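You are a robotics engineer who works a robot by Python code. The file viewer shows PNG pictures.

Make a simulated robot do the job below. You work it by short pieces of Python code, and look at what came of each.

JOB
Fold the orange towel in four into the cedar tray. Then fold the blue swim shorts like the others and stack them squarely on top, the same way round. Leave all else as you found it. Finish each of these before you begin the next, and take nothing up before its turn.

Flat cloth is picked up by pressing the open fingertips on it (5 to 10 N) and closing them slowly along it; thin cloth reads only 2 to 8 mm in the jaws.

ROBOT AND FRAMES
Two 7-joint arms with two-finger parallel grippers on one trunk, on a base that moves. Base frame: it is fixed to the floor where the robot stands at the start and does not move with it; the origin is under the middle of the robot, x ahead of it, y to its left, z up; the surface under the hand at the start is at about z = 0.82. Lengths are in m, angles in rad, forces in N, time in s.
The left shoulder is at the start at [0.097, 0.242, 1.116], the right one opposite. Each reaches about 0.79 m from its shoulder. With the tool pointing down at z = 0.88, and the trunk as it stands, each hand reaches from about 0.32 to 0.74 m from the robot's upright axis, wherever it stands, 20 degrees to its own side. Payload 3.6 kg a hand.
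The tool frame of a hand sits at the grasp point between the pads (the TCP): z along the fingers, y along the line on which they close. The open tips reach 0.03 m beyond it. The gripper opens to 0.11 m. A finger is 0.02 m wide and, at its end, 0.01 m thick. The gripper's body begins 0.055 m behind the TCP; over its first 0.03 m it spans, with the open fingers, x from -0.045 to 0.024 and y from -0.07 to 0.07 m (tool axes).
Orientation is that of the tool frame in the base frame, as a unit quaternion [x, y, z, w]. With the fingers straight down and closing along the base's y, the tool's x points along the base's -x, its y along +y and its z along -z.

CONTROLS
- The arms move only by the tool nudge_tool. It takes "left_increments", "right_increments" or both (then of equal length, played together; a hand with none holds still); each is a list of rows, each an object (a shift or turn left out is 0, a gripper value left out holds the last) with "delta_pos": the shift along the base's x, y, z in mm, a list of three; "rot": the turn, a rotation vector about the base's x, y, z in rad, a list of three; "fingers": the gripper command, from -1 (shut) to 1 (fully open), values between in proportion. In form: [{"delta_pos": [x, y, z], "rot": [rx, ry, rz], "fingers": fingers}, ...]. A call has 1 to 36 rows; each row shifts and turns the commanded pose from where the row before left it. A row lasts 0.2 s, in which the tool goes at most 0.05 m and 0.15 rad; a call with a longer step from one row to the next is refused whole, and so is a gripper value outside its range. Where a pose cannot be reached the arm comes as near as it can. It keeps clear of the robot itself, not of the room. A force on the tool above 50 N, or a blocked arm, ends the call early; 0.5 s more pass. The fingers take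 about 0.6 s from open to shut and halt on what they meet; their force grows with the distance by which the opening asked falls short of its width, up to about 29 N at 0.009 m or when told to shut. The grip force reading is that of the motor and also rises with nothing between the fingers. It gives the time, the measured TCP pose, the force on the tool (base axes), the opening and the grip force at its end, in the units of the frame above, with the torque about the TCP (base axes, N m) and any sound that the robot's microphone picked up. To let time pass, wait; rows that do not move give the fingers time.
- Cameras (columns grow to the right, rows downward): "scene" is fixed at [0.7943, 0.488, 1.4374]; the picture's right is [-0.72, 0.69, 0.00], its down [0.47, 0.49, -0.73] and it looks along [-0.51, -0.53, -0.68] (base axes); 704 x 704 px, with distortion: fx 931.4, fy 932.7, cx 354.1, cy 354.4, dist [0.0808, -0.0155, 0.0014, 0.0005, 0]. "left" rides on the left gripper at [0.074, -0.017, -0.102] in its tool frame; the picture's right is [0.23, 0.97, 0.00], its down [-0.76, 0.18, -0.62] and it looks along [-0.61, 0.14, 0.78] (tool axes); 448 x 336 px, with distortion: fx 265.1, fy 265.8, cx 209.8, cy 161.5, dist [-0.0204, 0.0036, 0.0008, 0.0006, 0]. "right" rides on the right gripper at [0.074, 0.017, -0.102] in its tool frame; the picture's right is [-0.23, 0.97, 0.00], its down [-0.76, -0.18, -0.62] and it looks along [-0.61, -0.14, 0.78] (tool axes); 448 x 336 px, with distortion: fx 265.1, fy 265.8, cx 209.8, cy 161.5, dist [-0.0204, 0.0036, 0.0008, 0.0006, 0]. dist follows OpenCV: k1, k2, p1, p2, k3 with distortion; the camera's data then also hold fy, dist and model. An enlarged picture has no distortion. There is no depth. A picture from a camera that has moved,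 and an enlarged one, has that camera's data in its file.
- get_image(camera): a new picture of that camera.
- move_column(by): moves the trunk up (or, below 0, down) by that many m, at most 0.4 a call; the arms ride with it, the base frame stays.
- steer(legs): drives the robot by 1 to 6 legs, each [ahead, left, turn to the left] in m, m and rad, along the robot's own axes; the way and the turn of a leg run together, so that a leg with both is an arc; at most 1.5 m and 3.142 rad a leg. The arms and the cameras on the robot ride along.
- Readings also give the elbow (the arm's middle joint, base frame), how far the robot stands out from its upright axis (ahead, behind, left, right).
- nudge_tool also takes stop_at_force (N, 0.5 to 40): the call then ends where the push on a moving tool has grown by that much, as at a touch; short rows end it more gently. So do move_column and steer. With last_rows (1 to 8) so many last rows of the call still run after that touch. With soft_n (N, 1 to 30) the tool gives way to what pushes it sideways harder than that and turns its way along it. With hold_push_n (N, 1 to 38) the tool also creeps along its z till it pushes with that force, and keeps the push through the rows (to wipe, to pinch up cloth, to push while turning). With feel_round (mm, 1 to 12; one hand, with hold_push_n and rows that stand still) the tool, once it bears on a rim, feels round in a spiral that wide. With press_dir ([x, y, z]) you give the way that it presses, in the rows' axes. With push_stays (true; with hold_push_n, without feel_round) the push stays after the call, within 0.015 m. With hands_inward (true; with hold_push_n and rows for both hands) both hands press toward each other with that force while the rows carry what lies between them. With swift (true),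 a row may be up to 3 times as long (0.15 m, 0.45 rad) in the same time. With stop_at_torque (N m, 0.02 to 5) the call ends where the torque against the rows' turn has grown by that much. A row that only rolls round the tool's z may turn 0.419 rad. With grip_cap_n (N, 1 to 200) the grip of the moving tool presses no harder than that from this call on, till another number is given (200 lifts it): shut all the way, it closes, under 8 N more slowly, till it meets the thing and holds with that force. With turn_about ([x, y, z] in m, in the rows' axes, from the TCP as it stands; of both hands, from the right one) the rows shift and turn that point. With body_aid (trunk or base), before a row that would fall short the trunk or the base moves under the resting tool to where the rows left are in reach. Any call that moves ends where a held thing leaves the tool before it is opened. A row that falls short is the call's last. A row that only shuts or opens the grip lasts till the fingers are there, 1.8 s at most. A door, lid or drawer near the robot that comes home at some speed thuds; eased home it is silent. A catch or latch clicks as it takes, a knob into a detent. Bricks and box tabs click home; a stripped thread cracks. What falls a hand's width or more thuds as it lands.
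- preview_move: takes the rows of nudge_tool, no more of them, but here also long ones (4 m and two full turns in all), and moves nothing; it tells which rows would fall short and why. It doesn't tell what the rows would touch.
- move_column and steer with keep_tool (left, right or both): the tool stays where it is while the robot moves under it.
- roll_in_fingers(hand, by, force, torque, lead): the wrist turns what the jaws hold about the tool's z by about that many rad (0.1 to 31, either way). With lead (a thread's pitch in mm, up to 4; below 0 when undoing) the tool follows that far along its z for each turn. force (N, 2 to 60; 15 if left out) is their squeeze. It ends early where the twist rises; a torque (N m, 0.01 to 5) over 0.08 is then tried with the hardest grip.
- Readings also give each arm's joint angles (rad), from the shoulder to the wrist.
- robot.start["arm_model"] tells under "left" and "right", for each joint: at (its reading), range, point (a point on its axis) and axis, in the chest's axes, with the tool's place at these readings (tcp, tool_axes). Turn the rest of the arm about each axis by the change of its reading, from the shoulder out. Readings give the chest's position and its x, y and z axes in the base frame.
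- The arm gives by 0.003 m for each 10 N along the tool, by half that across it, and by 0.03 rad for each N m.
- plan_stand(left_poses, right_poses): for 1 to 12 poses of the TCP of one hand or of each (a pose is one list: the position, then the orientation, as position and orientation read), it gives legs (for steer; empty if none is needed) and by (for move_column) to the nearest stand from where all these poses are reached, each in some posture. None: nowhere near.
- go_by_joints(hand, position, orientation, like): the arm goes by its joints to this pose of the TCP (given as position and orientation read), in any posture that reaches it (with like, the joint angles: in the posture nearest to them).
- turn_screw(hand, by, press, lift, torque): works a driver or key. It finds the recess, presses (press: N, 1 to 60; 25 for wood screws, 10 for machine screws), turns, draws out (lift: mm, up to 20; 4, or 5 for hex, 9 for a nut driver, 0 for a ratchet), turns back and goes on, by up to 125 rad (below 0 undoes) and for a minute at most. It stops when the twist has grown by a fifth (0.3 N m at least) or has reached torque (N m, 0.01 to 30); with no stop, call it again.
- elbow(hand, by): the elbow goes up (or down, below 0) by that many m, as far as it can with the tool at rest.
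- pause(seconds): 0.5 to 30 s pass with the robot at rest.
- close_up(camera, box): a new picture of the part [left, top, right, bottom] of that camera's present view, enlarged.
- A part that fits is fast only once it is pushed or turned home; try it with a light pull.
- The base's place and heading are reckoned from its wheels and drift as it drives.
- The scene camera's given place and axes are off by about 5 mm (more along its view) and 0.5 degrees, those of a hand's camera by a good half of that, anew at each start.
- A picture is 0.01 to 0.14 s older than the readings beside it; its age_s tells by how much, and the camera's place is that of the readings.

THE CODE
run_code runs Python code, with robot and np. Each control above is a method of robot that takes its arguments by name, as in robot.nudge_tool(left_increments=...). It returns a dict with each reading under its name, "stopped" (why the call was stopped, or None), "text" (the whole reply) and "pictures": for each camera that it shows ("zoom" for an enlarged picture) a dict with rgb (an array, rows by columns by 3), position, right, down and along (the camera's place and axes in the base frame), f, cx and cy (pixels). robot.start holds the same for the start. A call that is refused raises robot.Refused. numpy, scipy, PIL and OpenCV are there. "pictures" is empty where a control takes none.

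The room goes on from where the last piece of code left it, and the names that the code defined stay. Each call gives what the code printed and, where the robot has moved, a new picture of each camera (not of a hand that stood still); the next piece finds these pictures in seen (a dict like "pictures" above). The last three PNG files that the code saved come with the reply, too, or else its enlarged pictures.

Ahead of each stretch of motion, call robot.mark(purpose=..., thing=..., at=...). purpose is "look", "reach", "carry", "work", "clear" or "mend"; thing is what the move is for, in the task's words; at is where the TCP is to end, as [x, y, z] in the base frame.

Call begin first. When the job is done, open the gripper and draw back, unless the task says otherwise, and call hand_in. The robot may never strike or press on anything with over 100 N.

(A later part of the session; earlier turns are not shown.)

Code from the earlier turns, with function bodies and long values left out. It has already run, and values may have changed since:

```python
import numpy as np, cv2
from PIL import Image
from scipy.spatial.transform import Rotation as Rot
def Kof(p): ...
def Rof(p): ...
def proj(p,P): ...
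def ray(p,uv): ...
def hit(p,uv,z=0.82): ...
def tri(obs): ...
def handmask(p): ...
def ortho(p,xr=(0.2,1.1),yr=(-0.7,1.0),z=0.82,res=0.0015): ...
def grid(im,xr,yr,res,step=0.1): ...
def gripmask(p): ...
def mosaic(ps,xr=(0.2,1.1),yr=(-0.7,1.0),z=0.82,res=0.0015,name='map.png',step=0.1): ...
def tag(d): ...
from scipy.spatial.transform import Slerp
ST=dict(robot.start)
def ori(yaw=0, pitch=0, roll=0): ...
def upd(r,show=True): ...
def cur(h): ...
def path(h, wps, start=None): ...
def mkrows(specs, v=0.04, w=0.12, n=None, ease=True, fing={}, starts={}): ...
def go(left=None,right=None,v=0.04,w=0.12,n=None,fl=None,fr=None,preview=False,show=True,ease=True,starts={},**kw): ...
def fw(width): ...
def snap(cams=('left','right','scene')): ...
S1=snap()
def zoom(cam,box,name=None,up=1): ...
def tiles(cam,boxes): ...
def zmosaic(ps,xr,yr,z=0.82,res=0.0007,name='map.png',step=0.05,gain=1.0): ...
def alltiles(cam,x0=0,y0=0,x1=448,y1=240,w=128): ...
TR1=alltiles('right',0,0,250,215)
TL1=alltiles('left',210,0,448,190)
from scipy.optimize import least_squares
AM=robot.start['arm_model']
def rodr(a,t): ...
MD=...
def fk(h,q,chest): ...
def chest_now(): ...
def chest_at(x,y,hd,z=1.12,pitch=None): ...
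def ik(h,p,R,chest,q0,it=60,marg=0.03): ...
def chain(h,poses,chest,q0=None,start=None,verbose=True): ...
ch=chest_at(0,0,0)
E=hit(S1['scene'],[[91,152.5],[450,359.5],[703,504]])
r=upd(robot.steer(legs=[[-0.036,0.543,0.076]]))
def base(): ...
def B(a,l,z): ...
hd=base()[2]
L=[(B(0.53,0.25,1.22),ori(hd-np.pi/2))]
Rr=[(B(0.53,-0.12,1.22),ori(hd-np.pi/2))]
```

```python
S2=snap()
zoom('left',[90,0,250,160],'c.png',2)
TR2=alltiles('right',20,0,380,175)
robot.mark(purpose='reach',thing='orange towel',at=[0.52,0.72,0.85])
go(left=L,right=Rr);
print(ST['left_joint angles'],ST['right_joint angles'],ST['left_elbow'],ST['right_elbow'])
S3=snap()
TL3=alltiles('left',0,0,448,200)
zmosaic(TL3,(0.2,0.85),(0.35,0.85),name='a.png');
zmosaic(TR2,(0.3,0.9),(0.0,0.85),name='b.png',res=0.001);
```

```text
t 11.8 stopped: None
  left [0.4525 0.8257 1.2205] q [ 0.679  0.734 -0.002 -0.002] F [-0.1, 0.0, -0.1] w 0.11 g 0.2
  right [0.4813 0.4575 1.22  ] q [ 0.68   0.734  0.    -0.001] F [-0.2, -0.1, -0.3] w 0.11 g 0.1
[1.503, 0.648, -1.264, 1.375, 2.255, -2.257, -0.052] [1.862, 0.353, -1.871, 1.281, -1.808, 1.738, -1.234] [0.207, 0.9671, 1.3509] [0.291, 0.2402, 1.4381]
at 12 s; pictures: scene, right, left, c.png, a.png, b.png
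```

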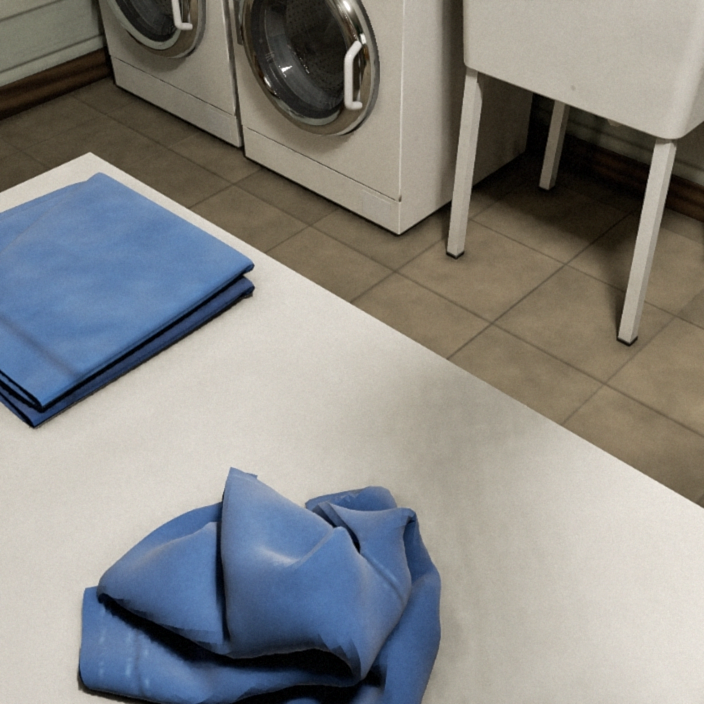

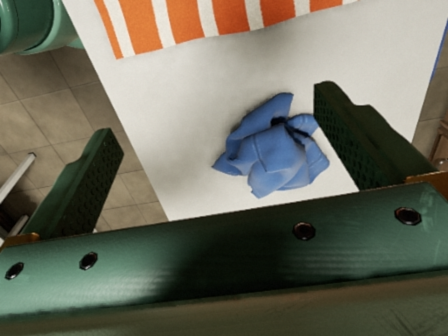

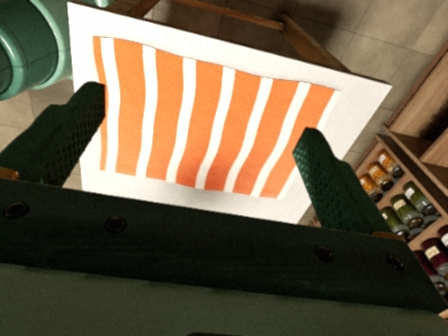

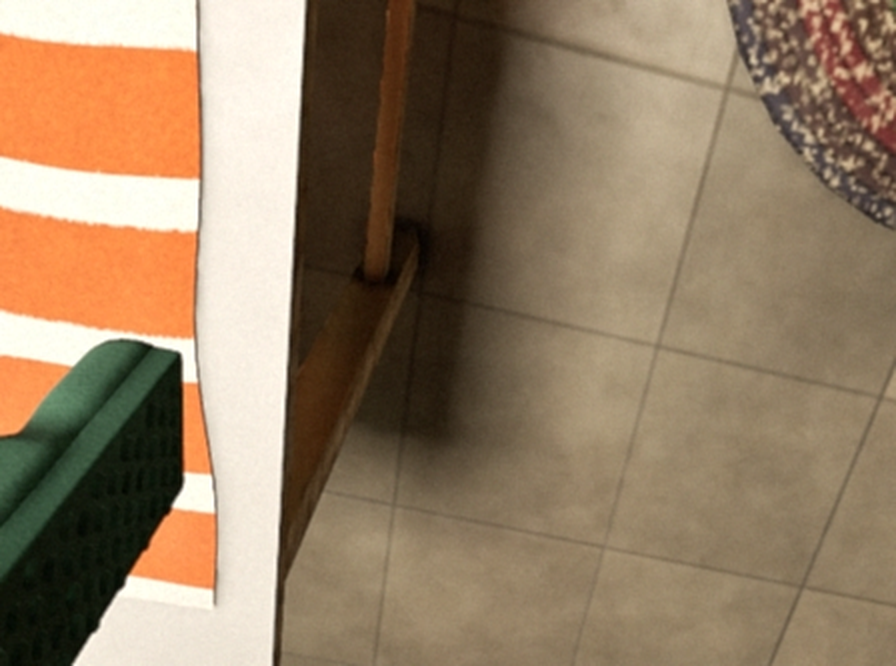

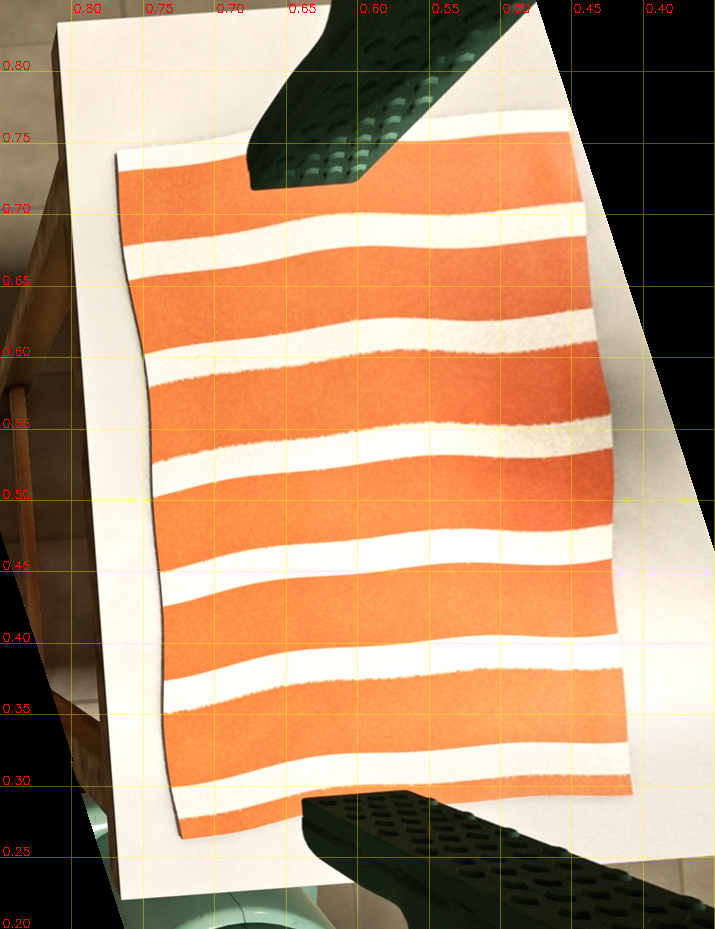

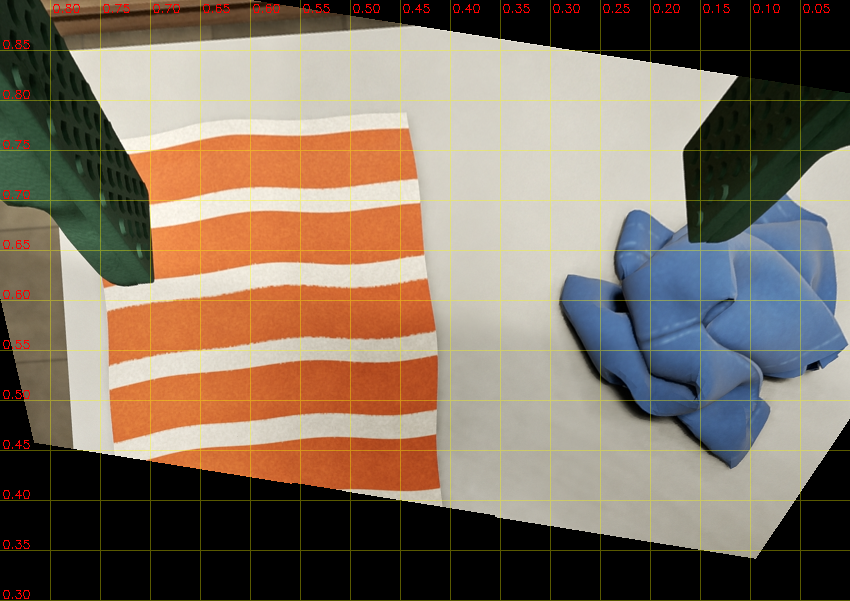

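```python
def toolpts(h,P):
    p,R=cur(h); return p+R.apply(P)
ims=[]
for h,boxes in(('left',[[60,60,140,120],[275,110,355,170]]),('right',[[65,110,145,170],[290,60,370,120]])):
    row=[]
    for b in boxes:
        z=zoom(h,b); im=np.ascontiguousarray(z['rgb']).copy()
        im=np.clip((im/255.)**0.6*255,0,255).astype(np.uint8)
        for sy in(-1,1):
            for yy in(0.055,0.065):
                for xx in(-0.01,0.01):
                    uv=proj(z,toolpts(h,[[xx,sy*yy,0.03]]))[0]
                    if abs(uv).max()<2000: cv2.circle(im,tuple(int(round(u)) for u in uv),3,(255,0,0) if yy<0.06 else (0,0,255),-1)
        row.append(im)
    ims.append(np.hstack(row))
Image.fromarray(np.vstack(ims)).save('a.png')
def frommap(c,r,xr,yr,res=0.0007,z=0.82): return np.array([xr[1]-r*res,yr[1]-c*res,z])
def tri_maps(obs):
    # obs: (camera position, point on plane)
    A=np.zeros((3,3));b=np.zeros(3)
    for o,P in obs:
        v=np.array(P)-o;v/=np.linalg.norm(v);M=np.eye(3)-np.outer(v,v);A+=M;b+=M@o
    return np.linalg.solve(A,b)
print(tri_maps([(S1['left']['position'],frommap(569,172,(0.35,0.9),(0.35,0.85))),(S3['left']['position'],frommap(568,109,(0.2,0.85),(0.35,0.85))),(S2['right']['position'],frommap(407,113,(0.3,0.9),(0,0.85),0.001))]))
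```

```text
[0.77926303 0.44818066 0.82106275]
at 12 s; pictures: a.png
```

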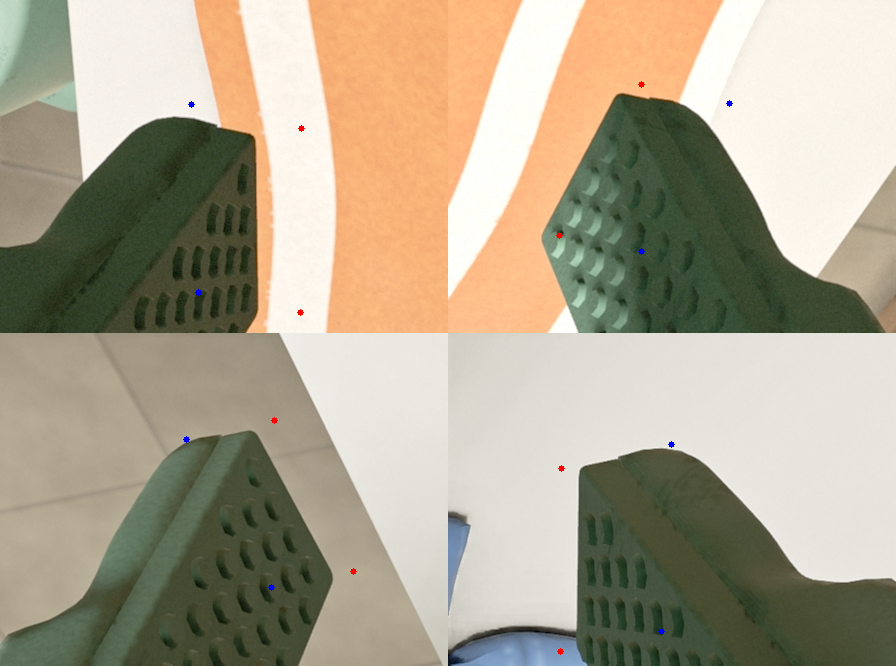

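```python
CORR={}
obs={'left':[([60,60,140,120],[((255,134),(0.01,-1)),((258,313),(-0.01,-1))]),([275,110,355,170],[((620-448,92),(0.01,1)),((541-448,238),(-0.01,1))])],
     'right':[([65,110,145,170],[((252,430-333),(0.01,-1)),((332,578-333),(-0.01,-1))]),([290,60,370,120],[((580-448,467-333),(0.01,1)),((578-448,653-333),(-0.01,1))])]}
for h in obs:
    zs=[(zoom(h,b),l) for b,l in obs[h]]
    def res(t):
        o=[]
        for z,l in zs:
            for uv,(xx,sy) in l:
                o+=list(proj(z,toolpts(h,[[xx-t[0],sy*(0.055+t[3])-t[1],0.03-t[2]]]))[0]-uv)
        return np.r_[o,t[2]*2000,t[3]*2000]
    s=least_squares(res,np.zeros(4),x_scale=1e-3); print(h,np.round(s.x*1000,1),np.round(s.fun,1)); CORR[h]=s.x[:3]
_zoom=zoom
def fix(p,cam):
    p['cam']=cam
    if cam in CORR and not p.get('fixed'): p['position']=p['position']+cur(cam)[1].apply(CORR[cam]); p['fixed']=True
    return p
def zoom(cam,box,name=None,up=1): return fix(_zoom(cam,box,name,up),cam)
def snap(cams=('left','right','scene')): return {c:fix(robot.get_image(camera=c)['pictures'][c],c) for c in cams}
robot.mark(purpose='reach',thing='orange towel',at=[0.508,0.718,0.87])
r=upd(robot.move_column(by=-0.22)); print(r['chest position'],r['chest axes'],r['left_elbow'],r['right_elbow'])
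ty=0.095
PL=np.array([0.509,0.718,0.872]);PR=np.array([0.537,0.446,0.872])
L=[(PL+[-0.005,0.01,0.045],ori(ty-np.pi/2)),(PL,None)];Rr=[(PR+[-0.005,0,0.045],ori(ty-np.pi/2)),(PR,None)]
go(left=L,right=Rr,fl=fw(0.045),fr=fw(0.045),preview=True);
```

```text
left [ 1.6  2.9 -0.5  1.5] [ 0.8 -2.7 -0.2  1.3 -0.2 -0.6 -0.6  2.5 -1.1  2.9]
right [0.1 0.4 0.7 2. ] [-0.4 -1.2  0.8  0.9 -0.1  0.8 -0.3 -0.6  1.4  3.9]
t 15.2 stopped: None
  left [0.452  0.8256 1.002 ] q [ 0.678  0.735 -0.002 -0.001] F [0.1, 0.0, 0.2] w 0.11 g 0.0
  right [0.4807 0.4574 1.0021] q [0.68  0.734 0.    0.   ] F [0.1, -0.1, -0.3] w 0.11 g 0.0
[0.007, 0.5433, 1.1502] [[0.9805, 0.0731, -0.1825], [-0.0744, 0.9972, -0.0001], [0.1819, 0.0136, 0.9832]] [0.23, 1.0069, 1.1539] [0.3328, 0.2101, 1.2249]
7 rows; every row is in reach
at 15 s; pictures: scene, right, left, 068_zoom.png, 069_zoom.png, 070_zoom.png
```

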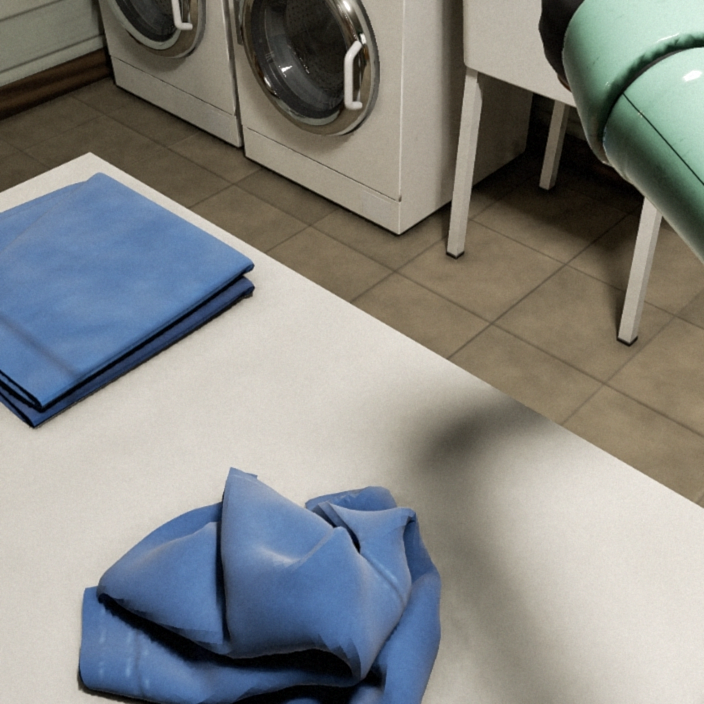

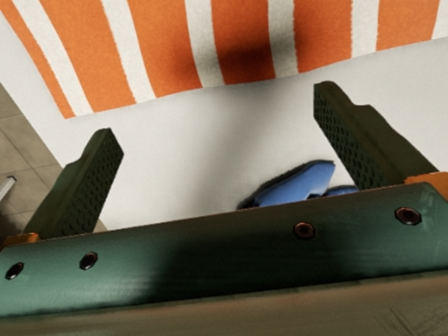

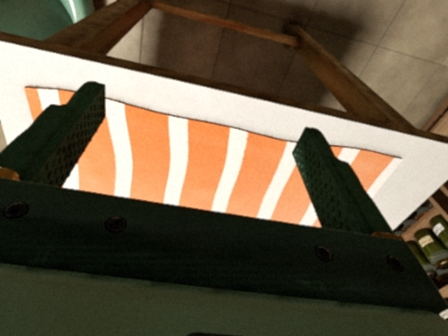

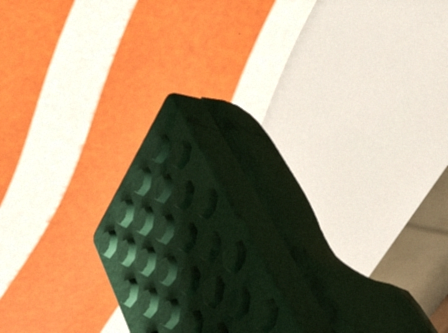

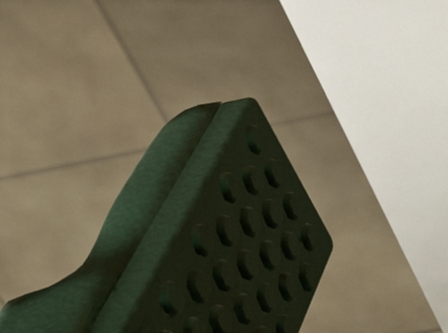

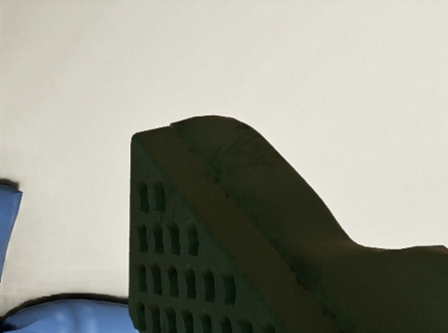

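```python
S4=snap()
go(left=L,right=Rr,fl=fw(0.045),fr=fw(0.045));
print(ST['left_joint angles'],ST['right_joint angles'],ST['left_elbow'],ST['right_elbow'])
def aim(h,name=None,z=0.822,half=0.08,res=0.0004):
    ps=alltiles(h,60,0,380,200,w=200)
    p,R=cur(h); tip=p+R.apply([0,0,0.03])
    xr=(tip[0]-half,tip[0]+half);yr=(tip[1]-half,tip[1]+half)
    out=zmosaic(ps,xr,yr,z,res,None); out=grid(out,xr,yr,res,0.02)
    w=ST[h+'_gripper_width']/2
    for sy in(-1,1):
        c=toolpts(h,[[-.01,sy*w,.03],[.01,sy*w,.03],[.01,sy*(w+.01),.03],[-.01,sy*(w+.01),.03]])
        cv2.polylines(out,[np.c_[(yr[1]-c[:,1])/res,(xr[1]-c[:,0])/res].round().astype(np.int32)],True,(0,255,255),1)
    cv2.drawMarker(out,(int((yr[1]-tip[1])/res),int((xr[1]-tip[0])/res)),(0,0,255),cv2.MARKER_CROSS,14,1)
    return out
def aim2(name='a.png',hands=('left','right'),**k):
    o=[aim(h,**k) for h in hands]; n=min(x.shape[0] for x in o)
    Image.fromarray(np.hstack([x[:n] for x in o])).save(name)
aim2()
mosaic([S4['right'],S4['left']],(0.2,0.85),(0.35,0.85),res=0.0007,name='b.png',step=0.05);
```

```text
t 17.1 stopped: None
  left [0.5093 0.7181 0.8717] q [0.675 0.738 0.001 0.   ] F [-0.2, 0.0, 0.4] w 0.0455 g 0.1
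  right [0.537  0.4456 0.8701] q [ 0.672  0.74  -0.001  0.   ] F [-0.1, -0.1, -0.2] w 0.0449 g 0.1
[1.515, 0.417, -1.454, 1.312, 1.943, -1.857, -0.082] [1.78, 0.368, -1.911, 1.26, -1.88, 1.503, -1.161] [0.29, 0.907, 1.0801] [0.351, 0.2401, 1.144]
at 17 s; pictures: scene, right, left, a.png, b.png
```

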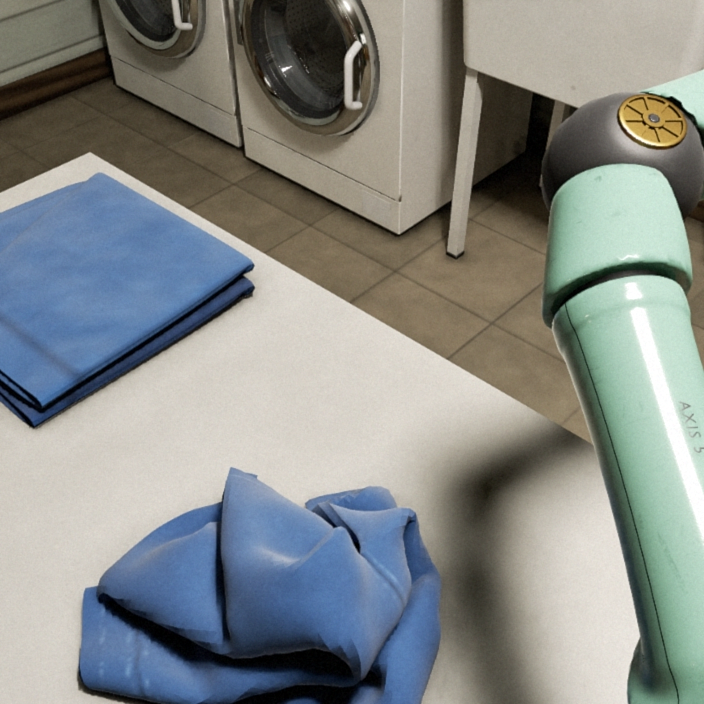

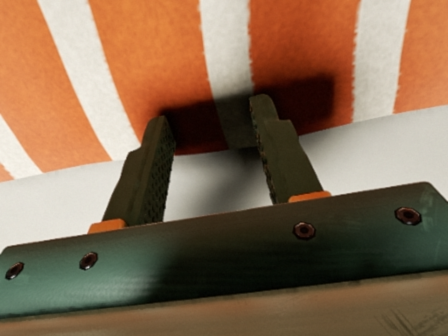

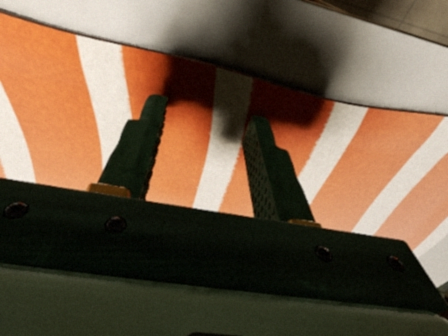

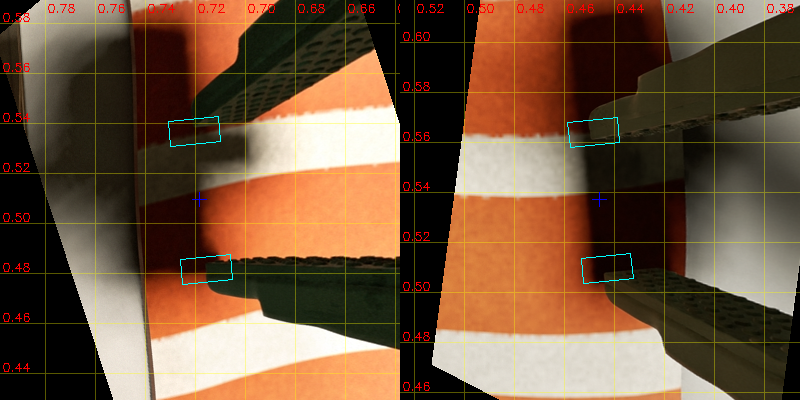

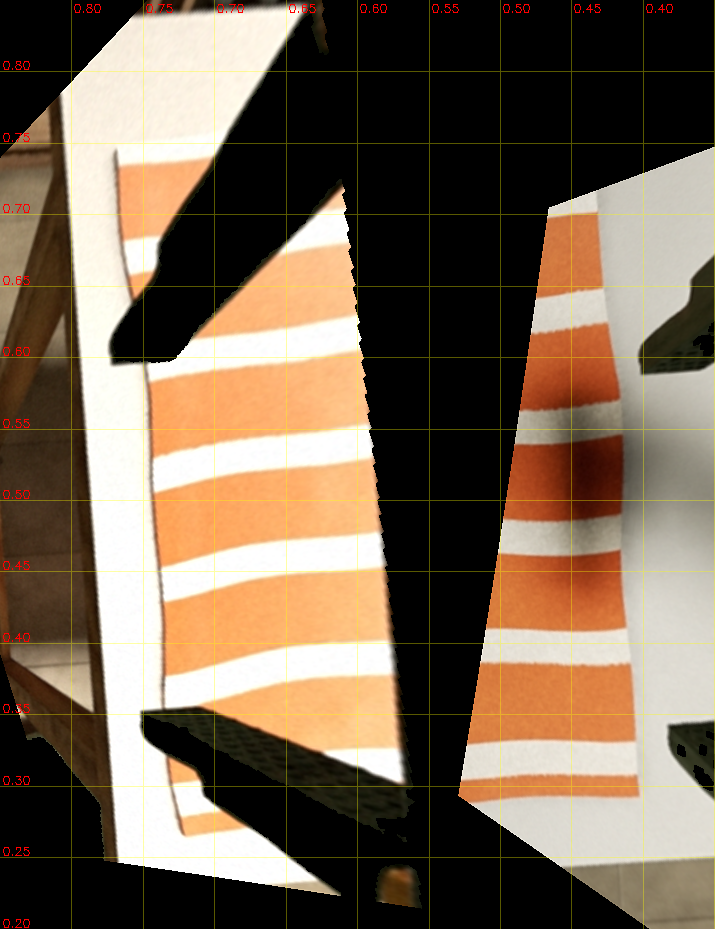

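```python
robot.mark(purpose='reach',thing='orange towel',at=[0.510,0.719,0.851])
go(left=[([0.510,0.719,0.856],None)],right=[([0.537,0.440,0.856],None)],n=3);
def pinch(hands,w0,force=7,wait=6,nclose=8):
    rows=[{} for _ in range(wait)]+[{'fingers':float(f)} for f in np.linspace(fw(w0),-1,nclose+1)[1:]]+[{'fingers':-1.0}]*2
    r=upd(robot.nudge_tool(**{h+'_increments':rows for h in hands},hold_push_n=force)); print(r['text']); return r
pinch(('left','right'),0.045);
```

```text
t 18.1 stopped: None
  left [0.5092 0.7201 0.8556] q [0.675 0.738 0.001 0.001] F [0.2, -0.1, 0.0] w 0.0455 g 0.0
  right [0.5368 0.4421 0.8596] q [0.672 0.74  0.001 0.   ] F [-0.4, 2.8, 7.6] w 0.0449 g 0.0
t 27.7 stopped: None
  left [0.5094 0.7186 0.8518] q [0.676 0.737 0.003 0.004] F [0.8, -0.8, 6.8] w 0.0073 g 6.0
  right [0.5365 0.4408 0.8598] q [0.672 0.741 0.003 0.001] F [0.9, 0.9, 7.1] w 0.0083 g 5.1
time_s: 27.7
left_position: [0.5094, 0.7186, 0.8518]
left_orientation: [0.676, 0.737, 0.003, 0.004]
left_force: [0.8, -0.8, 6.8]
left_mean force: [0.28, -0.24, 6.61]
left_moment: [0.03, 0.01, 0.01]
left_gripper_width: 0.0073
left_grip_force: 6.0
left_joint angles: [1.475, 0.408, -1.452, 1.29, 1.885, -1.812, -0.115]
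left_elbow: [0.288, 0.9039, 1.0678]
right_position: [0.5365, 0.4408, 0.8598]
right_orientation: [0.672, 0.741, 0.003, 0.001]
right_force: [0.9, 0.9, 7.1]
right_mean force: [0.53, 1.11, 7.1]
right_moment: [-0.03, 0.0, 0.0]
right_gripper_width: 0.0083
right_grip_force: 5.1
right_joint angles: [1.759, 0.38, -1.913, 1.264, -1.89, 1.473, -1.154]
right_elbow: [0.35, 0.2361, 1.1379]
left joints allow a turn about the tool's z of: [2.967, -3.491]
right joints allow a turn about the tool's z of: [4.538, -1.745]
trunk travel left (down, up): [-0.263, 0.5]
robot x, y, heading: [-0.0563, 0.5357, 0.078]
stands out: [0.64, 0.27, 0.41, 0.41]
chest position: [0.0064, 0.5433, 1.15]
chest axes: [[0.9805, 0.0731, -0.1822], [-0.0744, 0.9972, 0.0], [0.1817, 0.0136, 0.9833]]
at 28 s; pictures: scene, right, left
```

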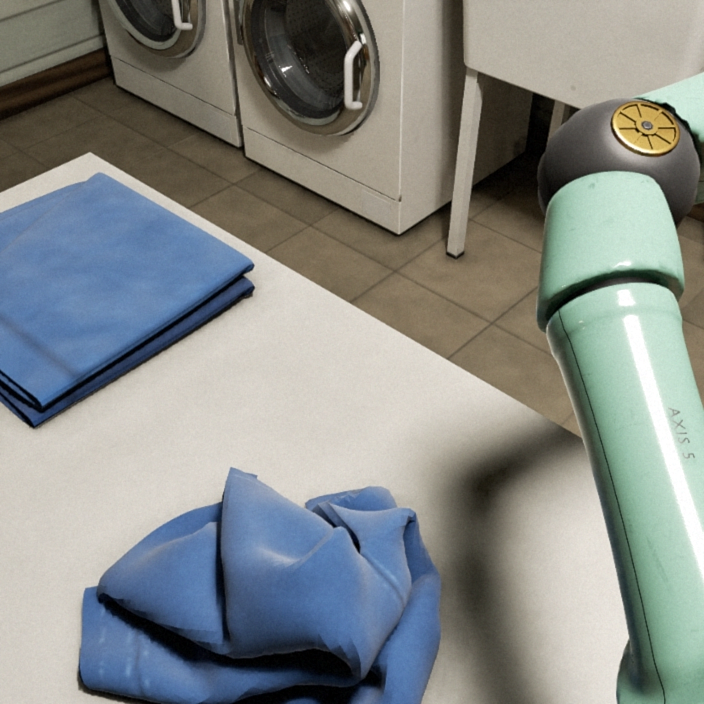

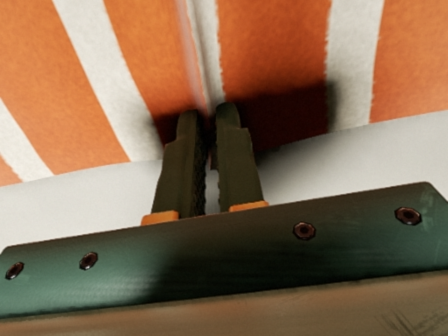

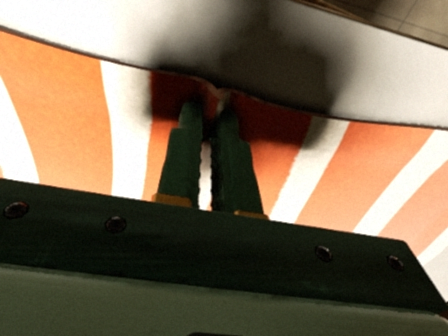

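```python
def two(name,bl=[150,60,280,160],br=[150,60,280,160],g=0.6):
    a=zoom('left',bl)['rgb'];b=zoom('right',br)['rgb']; n=min(len(a),len(b))
    Image.fromarray(np.clip((np.hstack([a[:n],b[:n]])/255.)**g*255,0,255).astype(np.uint8)).save(name)
two('a.png')
ZOFF={'left':0.0,'right':0.008}
hd=0.078
def Rb(pitch,yaw): return Rot.from_euler('z',hd)*Rot.from_euler('y',pitch)*ori(yaw)
def pair(a,l,z,half,pitch,yawL=-np.pi/2,yawR=-np.pi/2):
    # a,l,z: the fingertips' middle in the robot's axes
    o=[]
    for s,h,yw in((1,'left',yawL),(-1,'right',yawR)):
        R=Rb(pitch,yw); tip=B(a,l+s*half,z+ZOFF[h]); o.append((tip-R.apply([0,0,0.03]),R))
    return o
def toB(p):
    x,y,h=base(); d=np.array(p[:2])-[x,y]; return np.array([d[0]*np.cos(h)+d[1]*np.sin(h),-d[0]*np.sin(h)+d[1]*np.cos(h)])
print(toB(cur('left')[0]),toB(cur('right')[0]))
half=np.linalg.norm((cur('left')[0]-cur('right')[0])[:2])/2; print(half)
W=[pair(0.585,0,0.90,half,0),pair(0.62,0,1.02,half,-0.15),pair(0.68,0,1.09,half,-0.35),pair(0.64,0,1.04,half,-0.35),pair(0.40,0,0.835,half,-0.35)]
go(left=[w[0] for w in W],right=[w[1] for w in W],preview=True);
for i,h in enumerate(('left','right')): chain(h,[w[i] for w in W],chest_now())
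```

```text
[0.57823175 0.13826403] [ 0.58360292 -0.14080299]
0.1395593511736136
19 rows; every row is in reach
left [0.516 0.72  0.93 ] err 0.000 0.00 worst 0.000 [ 1.62  0.41 -1.44  1.3   2.08 -1.97 -0.05] elbow [0.29 0.91 1.11]
left [0.546 0.723 1.05 ] err 0.000 0.00 worst 0.000 [ 1.83  0.39 -1.4   1.24  2.17 -2.08 -0.02] elbow [0.3  0.9  1.18]
left [0.601 0.727 1.118] err 0.000 0.00 worst 0.000 [ 1.91  0.28 -1.32  1.02  1.98 -2.02 -0.2 ] elbow [0.3  0.87 1.2 ]
left [0.561 0.724 1.068] err 0.000 0.00 worst 0.000 [ 1.83  0.43 -1.36  1.36  1.95 -1.97 -0.02] elbow [0.29 0.91 1.17]
left [0.321 0.705 0.863] err 0.000 0.00 worst 0.000 [ 1.45  0.72 -1.68  2.36  1.44 -1.89  0.71] elbow [0.23 0.99 1.07]
right [0.538 0.442 0.938] err 0.000 0.00 worst 0.000 [ 1.91  0.39 -1.9   1.3  -1.84  1.62 -1.2 ] elbow [0.35 0.23 1.18]
right [0.568 0.445 1.058] err 0.000 0.00 worst 0.000 [ 2.11  0.37 -1.87  1.22 -1.84  1.72 -1.29] elbow [0.33 0.24 1.24]
right [0.622 0.449 1.126] err 0.000 0.00 worst 0.000 [ 2.17  0.27 -1.85  0.99 -1.87  1.67 -1.39] elbow [0.33 0.27 1.27]
right [0.582 0.446 1.076] err 0.000 0.00 worst 0.000 [ 2.14  0.42 -1.85  1.35 -1.94  1.58 -1.13] elbow [0.33 0.22 1.25]
right [0.343 0.427 0.871] err 0.000 0.00 worst 0.000 [ 1.87  0.64 -2.09  2.37 -2.64  1.52 -0.14] elbow [0.32 0.16 1.16]
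at 28 s; pictures: scene, a.png
```

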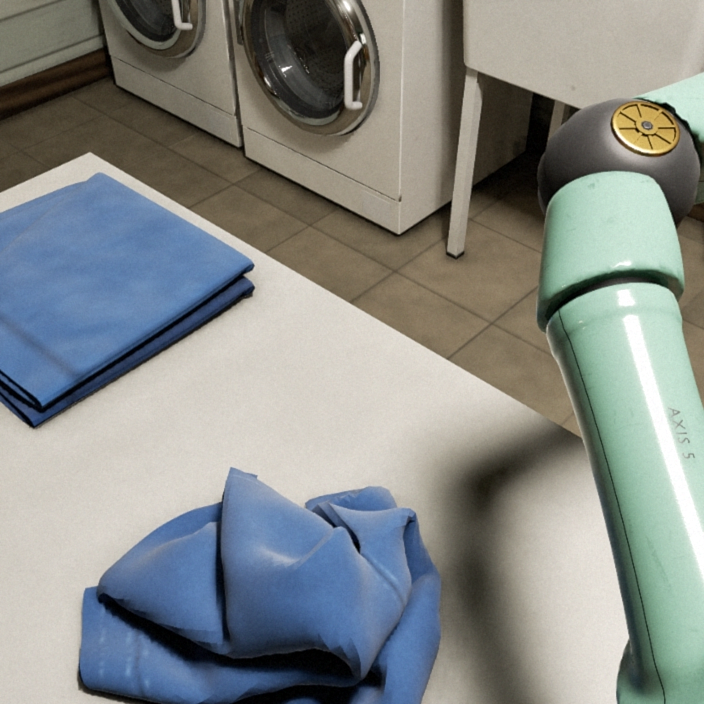

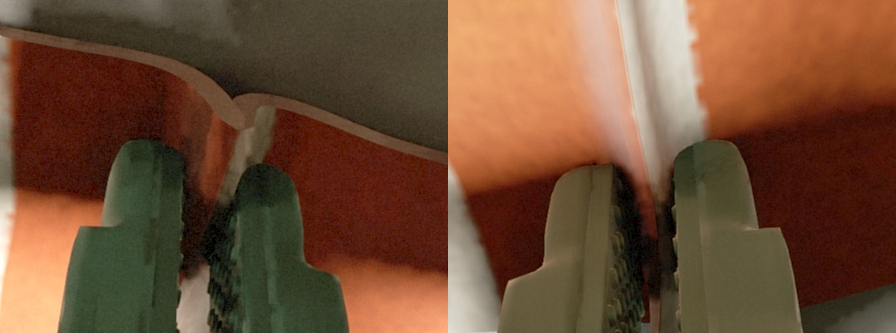

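```python
W=[pair(0.582,0,0.88,half,0),pair(0.605,0,1.00,half,-0.1),pair(0.675,0,1.075,half,-0.3)]
robot.mark(purpose='work',thing='orange towel',at=list(W[-1][0][0]))
go(left=[w[0] for w in W],right=[w[1] for w in W],v=0.025,fl=-1,fr=-1);
two('a.png',[100,0,340,200],[100,0,340,200],0.8)
```

```text
t 30.7 stopped: None
  left [0.5971 0.7274 1.0994] q [0.673 0.726 0.106 0.096] F [0.0, -1.3, -0.4] w 0.0062 g 2.9
  right [0.6193 0.4484 1.1081] q [0.671 0.728 0.104 0.101] F [-0.4, 2.7, -0.2] w 0.0044 g 29.1
at 32 s; pictures: scene, right, left, a.png
```

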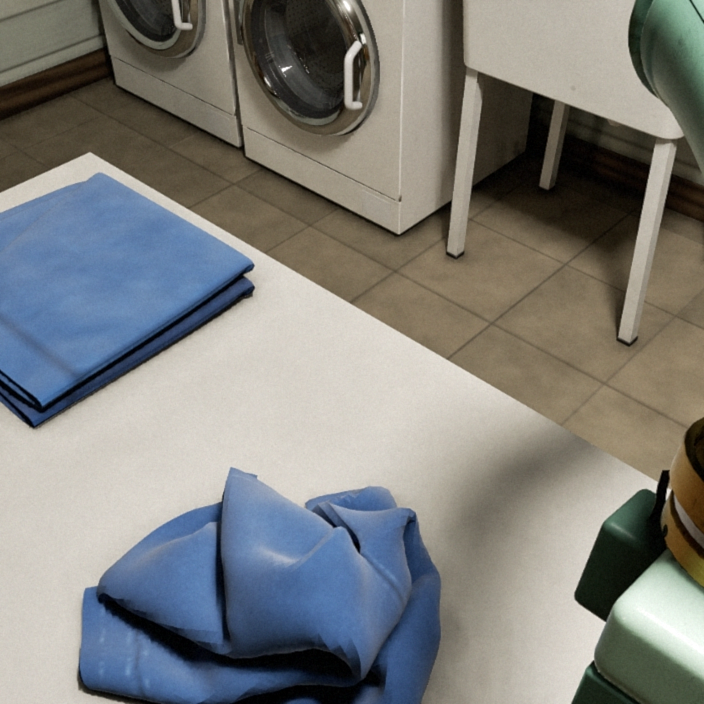

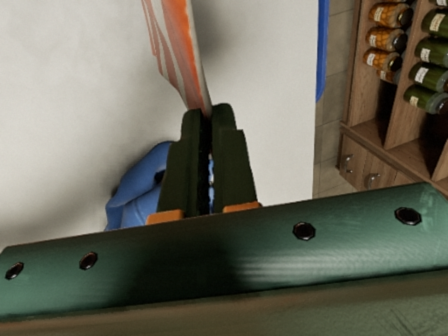

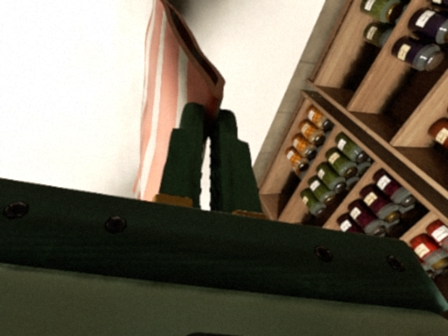

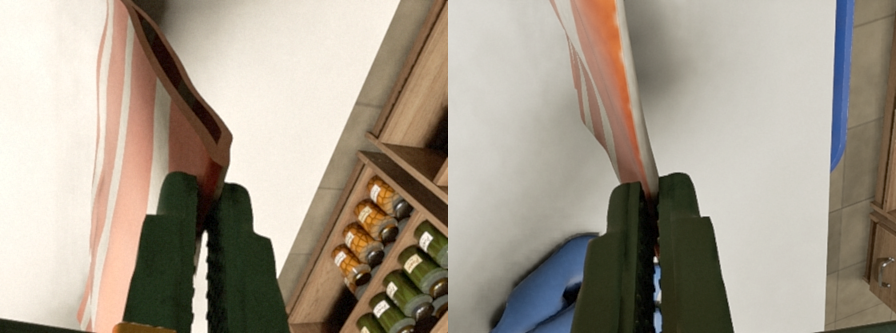

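```python
W=[pair(0.655,0,1.048,half,-0.3),pair(0.61,0,1.022,half,-0.32),pair(0.50,0,0.925,half,-0.38),pair(0.425,0,0.852,half,-0.42),pair(0.395,0,0.835,half,-0.42)]
robot.mark(purpose='work',thing='orange towel',at=list(W[-1][0][0]))
go(left=[w[0] for w in W],right=[w[1] for w in W],v=0.022);
two('a.png',[100,0,400,230],[100,0,400,230],0.8)
print(ST['left_joint angles'],ST['right_joint angles'],ST['left_elbow'],ST['right_elbow'])
```

```text
t 36.8 stopped: None
  left [0.3146 0.7045 0.8633] q [0.661 0.72  0.156 0.143] F [0.7, -0.6, 0.2] w 0.0062 g 2.7
  right [0.3359 0.4265 0.8715] q [0.667 0.715 0.155 0.14 ] F [0.0, 1.8, 0.0] w 0.0044 g 29.7
[1.438, 0.716, -1.721, 2.421, 1.36, -1.948, 0.813] [1.85, 0.628, -2.107, 2.435, -2.793, 1.604, -0.075] [0.235, 0.9861, 1.0631] [0.3232, 0.1609, 1.1569]
at 37 s; pictures: scene, right, left, a.png
```

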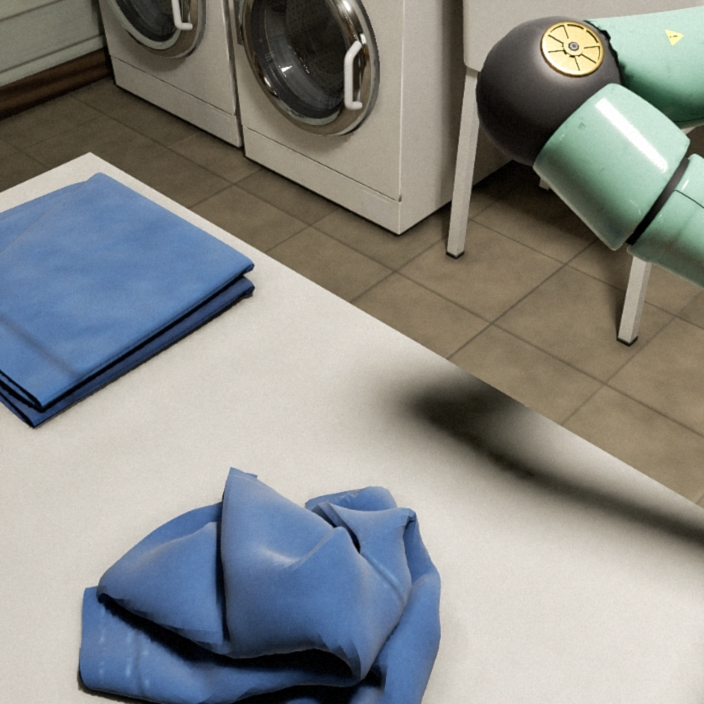

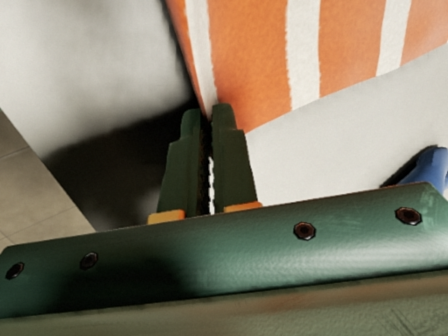

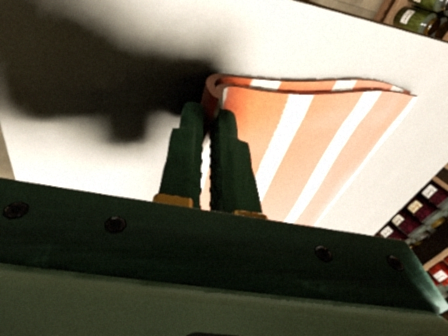

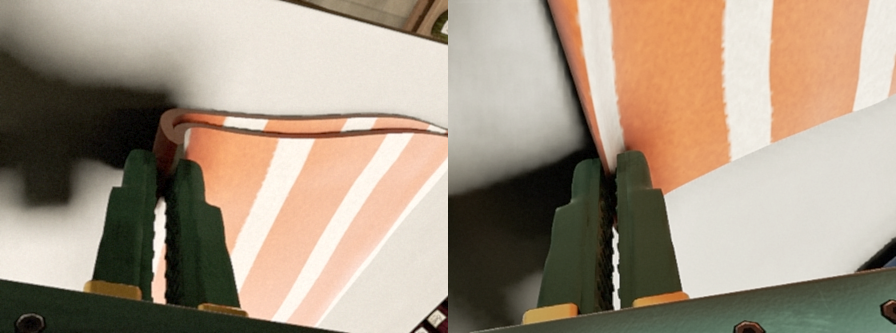

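```python
def tipp(h,a,l,z,pitch=0,yaw=0,roll=0):
    R=Rot.from_euler('z',hd)*Rot.from_euler('y',pitch)*Rot.from_euler('x',roll)*ori(yaw); return (B(a,l,z+ZOFF[h])-R.apply([0,0,0.03]),R)
pi=np.pi
for yr_,nm in((-pi,'opt1'),(0,'opt2')):
  print(nm)
  chain('left',[tipp('left',0.40,0.1,0.97,0,-0.8),tipp('left',0.415,0,0.82,0,0),tipp('left',0.43,0,1.02,0,0),tipp('left',0.46,0.06,1.08,0,-pi/4),tipp('left',0.52,0.088,1.08,0,-pi/2),tipp('left',0.84,0.088,1.02,-0.9,-pi/2),tipp('left',0.69,0.088,0.845,-0.4,-pi/2)],chest_now())
  chain('right',[tipp('right',0.52,-0.1,0.97,0,(yr_-pi/2)/2),tipp('right',0.59,0,0.82,0,yr_),tipp('right',0.6,0,1.02,0,yr_),tipp('right',0.58,-0.06,1.08,0,yr_-pi/4),tipp('right',0.52,-0.088,1.08,0,yr_-pi/2),tipp('right',0.84,-0.088,1.02,-0.9,yr_-pi/2),tipp('right',0.69,-0.088,0.845,-0.4,yr_-pi/2)],chest_now())
```

```text
opt1
left [0.335 0.667 1.   ] err 0.000 0.00 worst 0.000 [ 1.88  0.57 -1.56  2.1   2.33 -1.93  1.36] elbow [0.27 0.95 1.18]
left [0.358 0.568 0.85 ] err 0.000 0.00 worst 0.000 [ 1.63  0.21 -1.78  1.77  1.89 -1.64  2.08] elbow [0.31 0.85 1.1 ]
left [0.372 0.569 1.05 ] err 0.000 0.00 worst 0.000 [ 2.06  0.23 -1.62  1.73  2.47 -1.88  2.1 ] elbow [0.3  0.85 1.24]
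left [0.398 0.631 1.11 ] err 0.000 0.00 worst 0.000 [ 2.02  0.37 -1.42  1.67  2.65 -2.23  1.37] elbow [0.29 0.89 1.23]
left [0.455 0.664 1.11 ] err 0.000 0.00 worst 0.000 [ 1.86  0.33 -1.21  1.45  2.68 -2.59  0.63] elbow [0.3  0.88 1.19]
left [0.751 0.687 1.039] err 0.001 0.00 worst 0.001 [ 1.71 -0.19 -0.85  0.19  0.74 -0.95 -0.85] elbow [0.32 0.73 1.15]
left [0.613 0.676 0.873] err 0.034 0.09 worst 0.034 [ 1.56 -0.26 -0.75  0.06  0.94 -1.35 -0.83] elbow [0.31 0.71 1.11]
right [0.47  0.477 1.008] err 0.000 0.00 worst 0.000 [ 1.98  0.44 -1.72  1.59 -1.95  1.84 -0.24] elbow [0.34 0.22 1.21]
right [0.532 0.582 0.858] err 0.000 0.00 worst 0.000 [ 1.62 -0.03 -1.7   0.86 -2.09  1.66  0.4 ] elbow [0.35 0.36 1.1 ]
right [0.542 0.582 1.058] err 0.000 0.00 worst 0.000 [ 2.   -0.07 -1.7   0.76 -1.98  2.03  0.14] elbow [0.34 0.38 1.22]
right [0.527 0.521 1.118] err 0.000 0.00 worst 0.000 [ 2.1   0.15 -1.63  1.01 -2.03  2.17  0.9 ] elbow [0.34 0.31 1.25]
right [0.469 0.488 1.118] err 0.000 0.00 worst 0.000 [ 2.05  0.37 -1.48  1.44 -2.13  2.25  1.87] elbow [0.34 0.24 1.24]
right [0.765 0.512 1.047] err 0.002 0.00 worst 0.002 [ 1.76 -0.17 -1.27  0.19 -2.49  0.93  1.82] elbow [0.34 0.41 1.16]
right [0.627 0.501 0.881] err 0.035 0.10 worst 0.035 [ 1.58 -0.26 -1.16  0.06 -2.55  1.36  1.54] elbow [0.33 0.43 1.11]
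opt2
left [0.335 0.667 1.   ] err 0.000 0.00 worst 0.000 [ 1.88  0.57 -1.56  2.1   2.33 -1.93  1.36] elbow [0.27 0.95 1.18]
left [0.358 0.568 0.85 ] err 0.000 0.00 worst 0.000 [ 1.63  0.21 -1.78  1.77  1.89 -1.64  2.08] elbow [0.31 0.85 1.1 ]
left [0.372 0.569 1.05 ] err 0.000 0.00 worst 0.000 [ 2.06  0.23 -1.62  1.73  2.47 -1.88  2.1 ] elbow [0.3  0.85 1.24]
left [0.398 0.631 1.11 ] err 0.000 0.00 worst 0.000 [ 2.02  0.37 -1.42  1.67  2.65 -2.23  1.37] elbow [0.29 0.89 1.23]
left [0.455 0.664 1.11 ] err 0.000 0.00 worst 0.000 [ 1.86  0.33 -1.21  1.45  2.68 -2.59  0.63] elbow [0.3  0.88 1.19]
left [0.751 0.687 1.039] err 0.001 0.00 worst 0.001 [ 1.71 -0.19 -0.85  0.19  0.74 -0.95 -0.85] elbow [0.32 0.73 1.15]
left [0.613 0.676 0.873] err 0.034 0.09 worst 0.034 [ 1.56 -0.26 -0.75  0.06  0.94 -1.35 -0.83] elbow [0.31 0.71 1.11]
right [0.47  0.477 1.008] err 0.000 0.00 worst 0.000 [ 2.16  0.39 -1.98  1.59 -1.67  1.6  -1.76] elbow [0.33 0.23 1.25]
right [0.532 0.582 0.858] err 0.000 0.00 worst 0.000 [ 1.76 -0.07 -2.04  0.86 -1.66  1.46 -2.69] elbow [0.35 0.37 1.14]
right [0.542 0.582 1.058] err 0.000 0.00 worst 0.000 [ 2.11 -0.1  -2.01  0.76 -1.57  1.86 -2.97] elbow [0.33 0.38 1.24]
right [0.527 0.521 1.118] err 0.000 0.00 worst 0.000 [ 2.27  0.11 -2.    1.01 -1.56  1.91 -2.18] elbow [0.32 0.32 1.29]
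right [0.469 0.488 1.118] err 0.000 0.00 worst 0.000 [ 2.36  0.32 -1.95  1.44 -1.56  1.82 -1.17] elbow [0.31 0.25 1.31]
right [0.765 0.512 1.047] err 0.002 0.00 worst 0.002 [ 1.81 -0.17 -1.88  0.19 -1.88  0.86 -1.27] elbow [0.34 0.41 1.16]
right [0.627 0.501 0.881] err 0.000 0.00 worst 0.000 [ 1.8   0.16 -2.03  1.03 -1.93  1.12 -0.91] elbow [0.36 0.3  1.15]
at 37 s; pictures: none, as the robot has not moved
```

```python
robot.mark(purpose='clear',thing='orange towel',at=list(tipp('left',0.37,0.14,0.90,-0.35,-pi/2)[0]))
o=fw(0.024)
upd(robot.nudge_tool(left_increments=[{'fingers':o},{'delta_pos':[0,0,1]}],right_increments=[{'fingers':o},{'delta_pos':[0,0,1]}]))
L=[tipp('left',0.385,0.14,0.875,-0.38,-pi/2),tipp('left',0.385,0.12,0.95,-0.15,-1.1),tipp('left',0.385,0.06,1.0,0.1,-0.35)]
Rr=[tipp('right',0.385,-0.14,0.875,-0.38,-pi/2),tipp('right',0.44,-0.135,0.95,-0.15,-pi/2-0.45),tipp('right',0.57,-0.07,1.0,-0.1,-pi+0.35)]
robot.mark(purpose='reach',thing='orange towel',at=list(tipp('left',0.415,0,0.83)[0]))
go(left=L,right=Rr,fl=(fw(0.055),0.4),fr=(fw(0.055),0.4));
print(ST['left_joint angles'],ST['right_joint angles'],ST['left_elbow'],ST['right_elbow'])
S5=snap()
mosaic([S5['left']],(0.25,0.7),(0.35,0.8),z=0.824,res=0.0007,name='a.png',step=0.05);
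mosaic([S5['right']],(0.25,0.7),(0.35,0.8),z=0.824,res=0.0007,name='b.png',step=0.05);
```

```text
t 37.9 stopped: None
  left [0.3149 0.7047 0.8635] q [0.661 0.72  0.156 0.142] F [0.2, 0.2, -0.1] w 0.0242 g 0.1
  right [0.336  0.4257 0.8714] q [0.667 0.716 0.154 0.14 ] F [-0.3, 1.4, 0.3] w 0.0244 g 0.2
t 41.2 stopped: None
  left [0.3258 0.6258 1.0296] q [ 0.135  0.99  -0.009 -0.047] F [0.1, -0.1, 0.0] w 0.0553 g 0.0
  right [0.514  0.5103 1.0381] q [0.975 0.215 0.05  0.006] F [0.1, 0.2, 0.0] w 0.0554 g 0.0
[2.079, 0.426, -1.679, 1.983, 2.508, -1.794, 1.733] [1.997, 0.307, -1.676, 1.375, -2.018, 1.861, 0.11] [0.282, 0.909, 1.2371] [0.347, 0.2592, 1.2171]
at 41 s; pictures: scene, right, left, a.png, b.png
```

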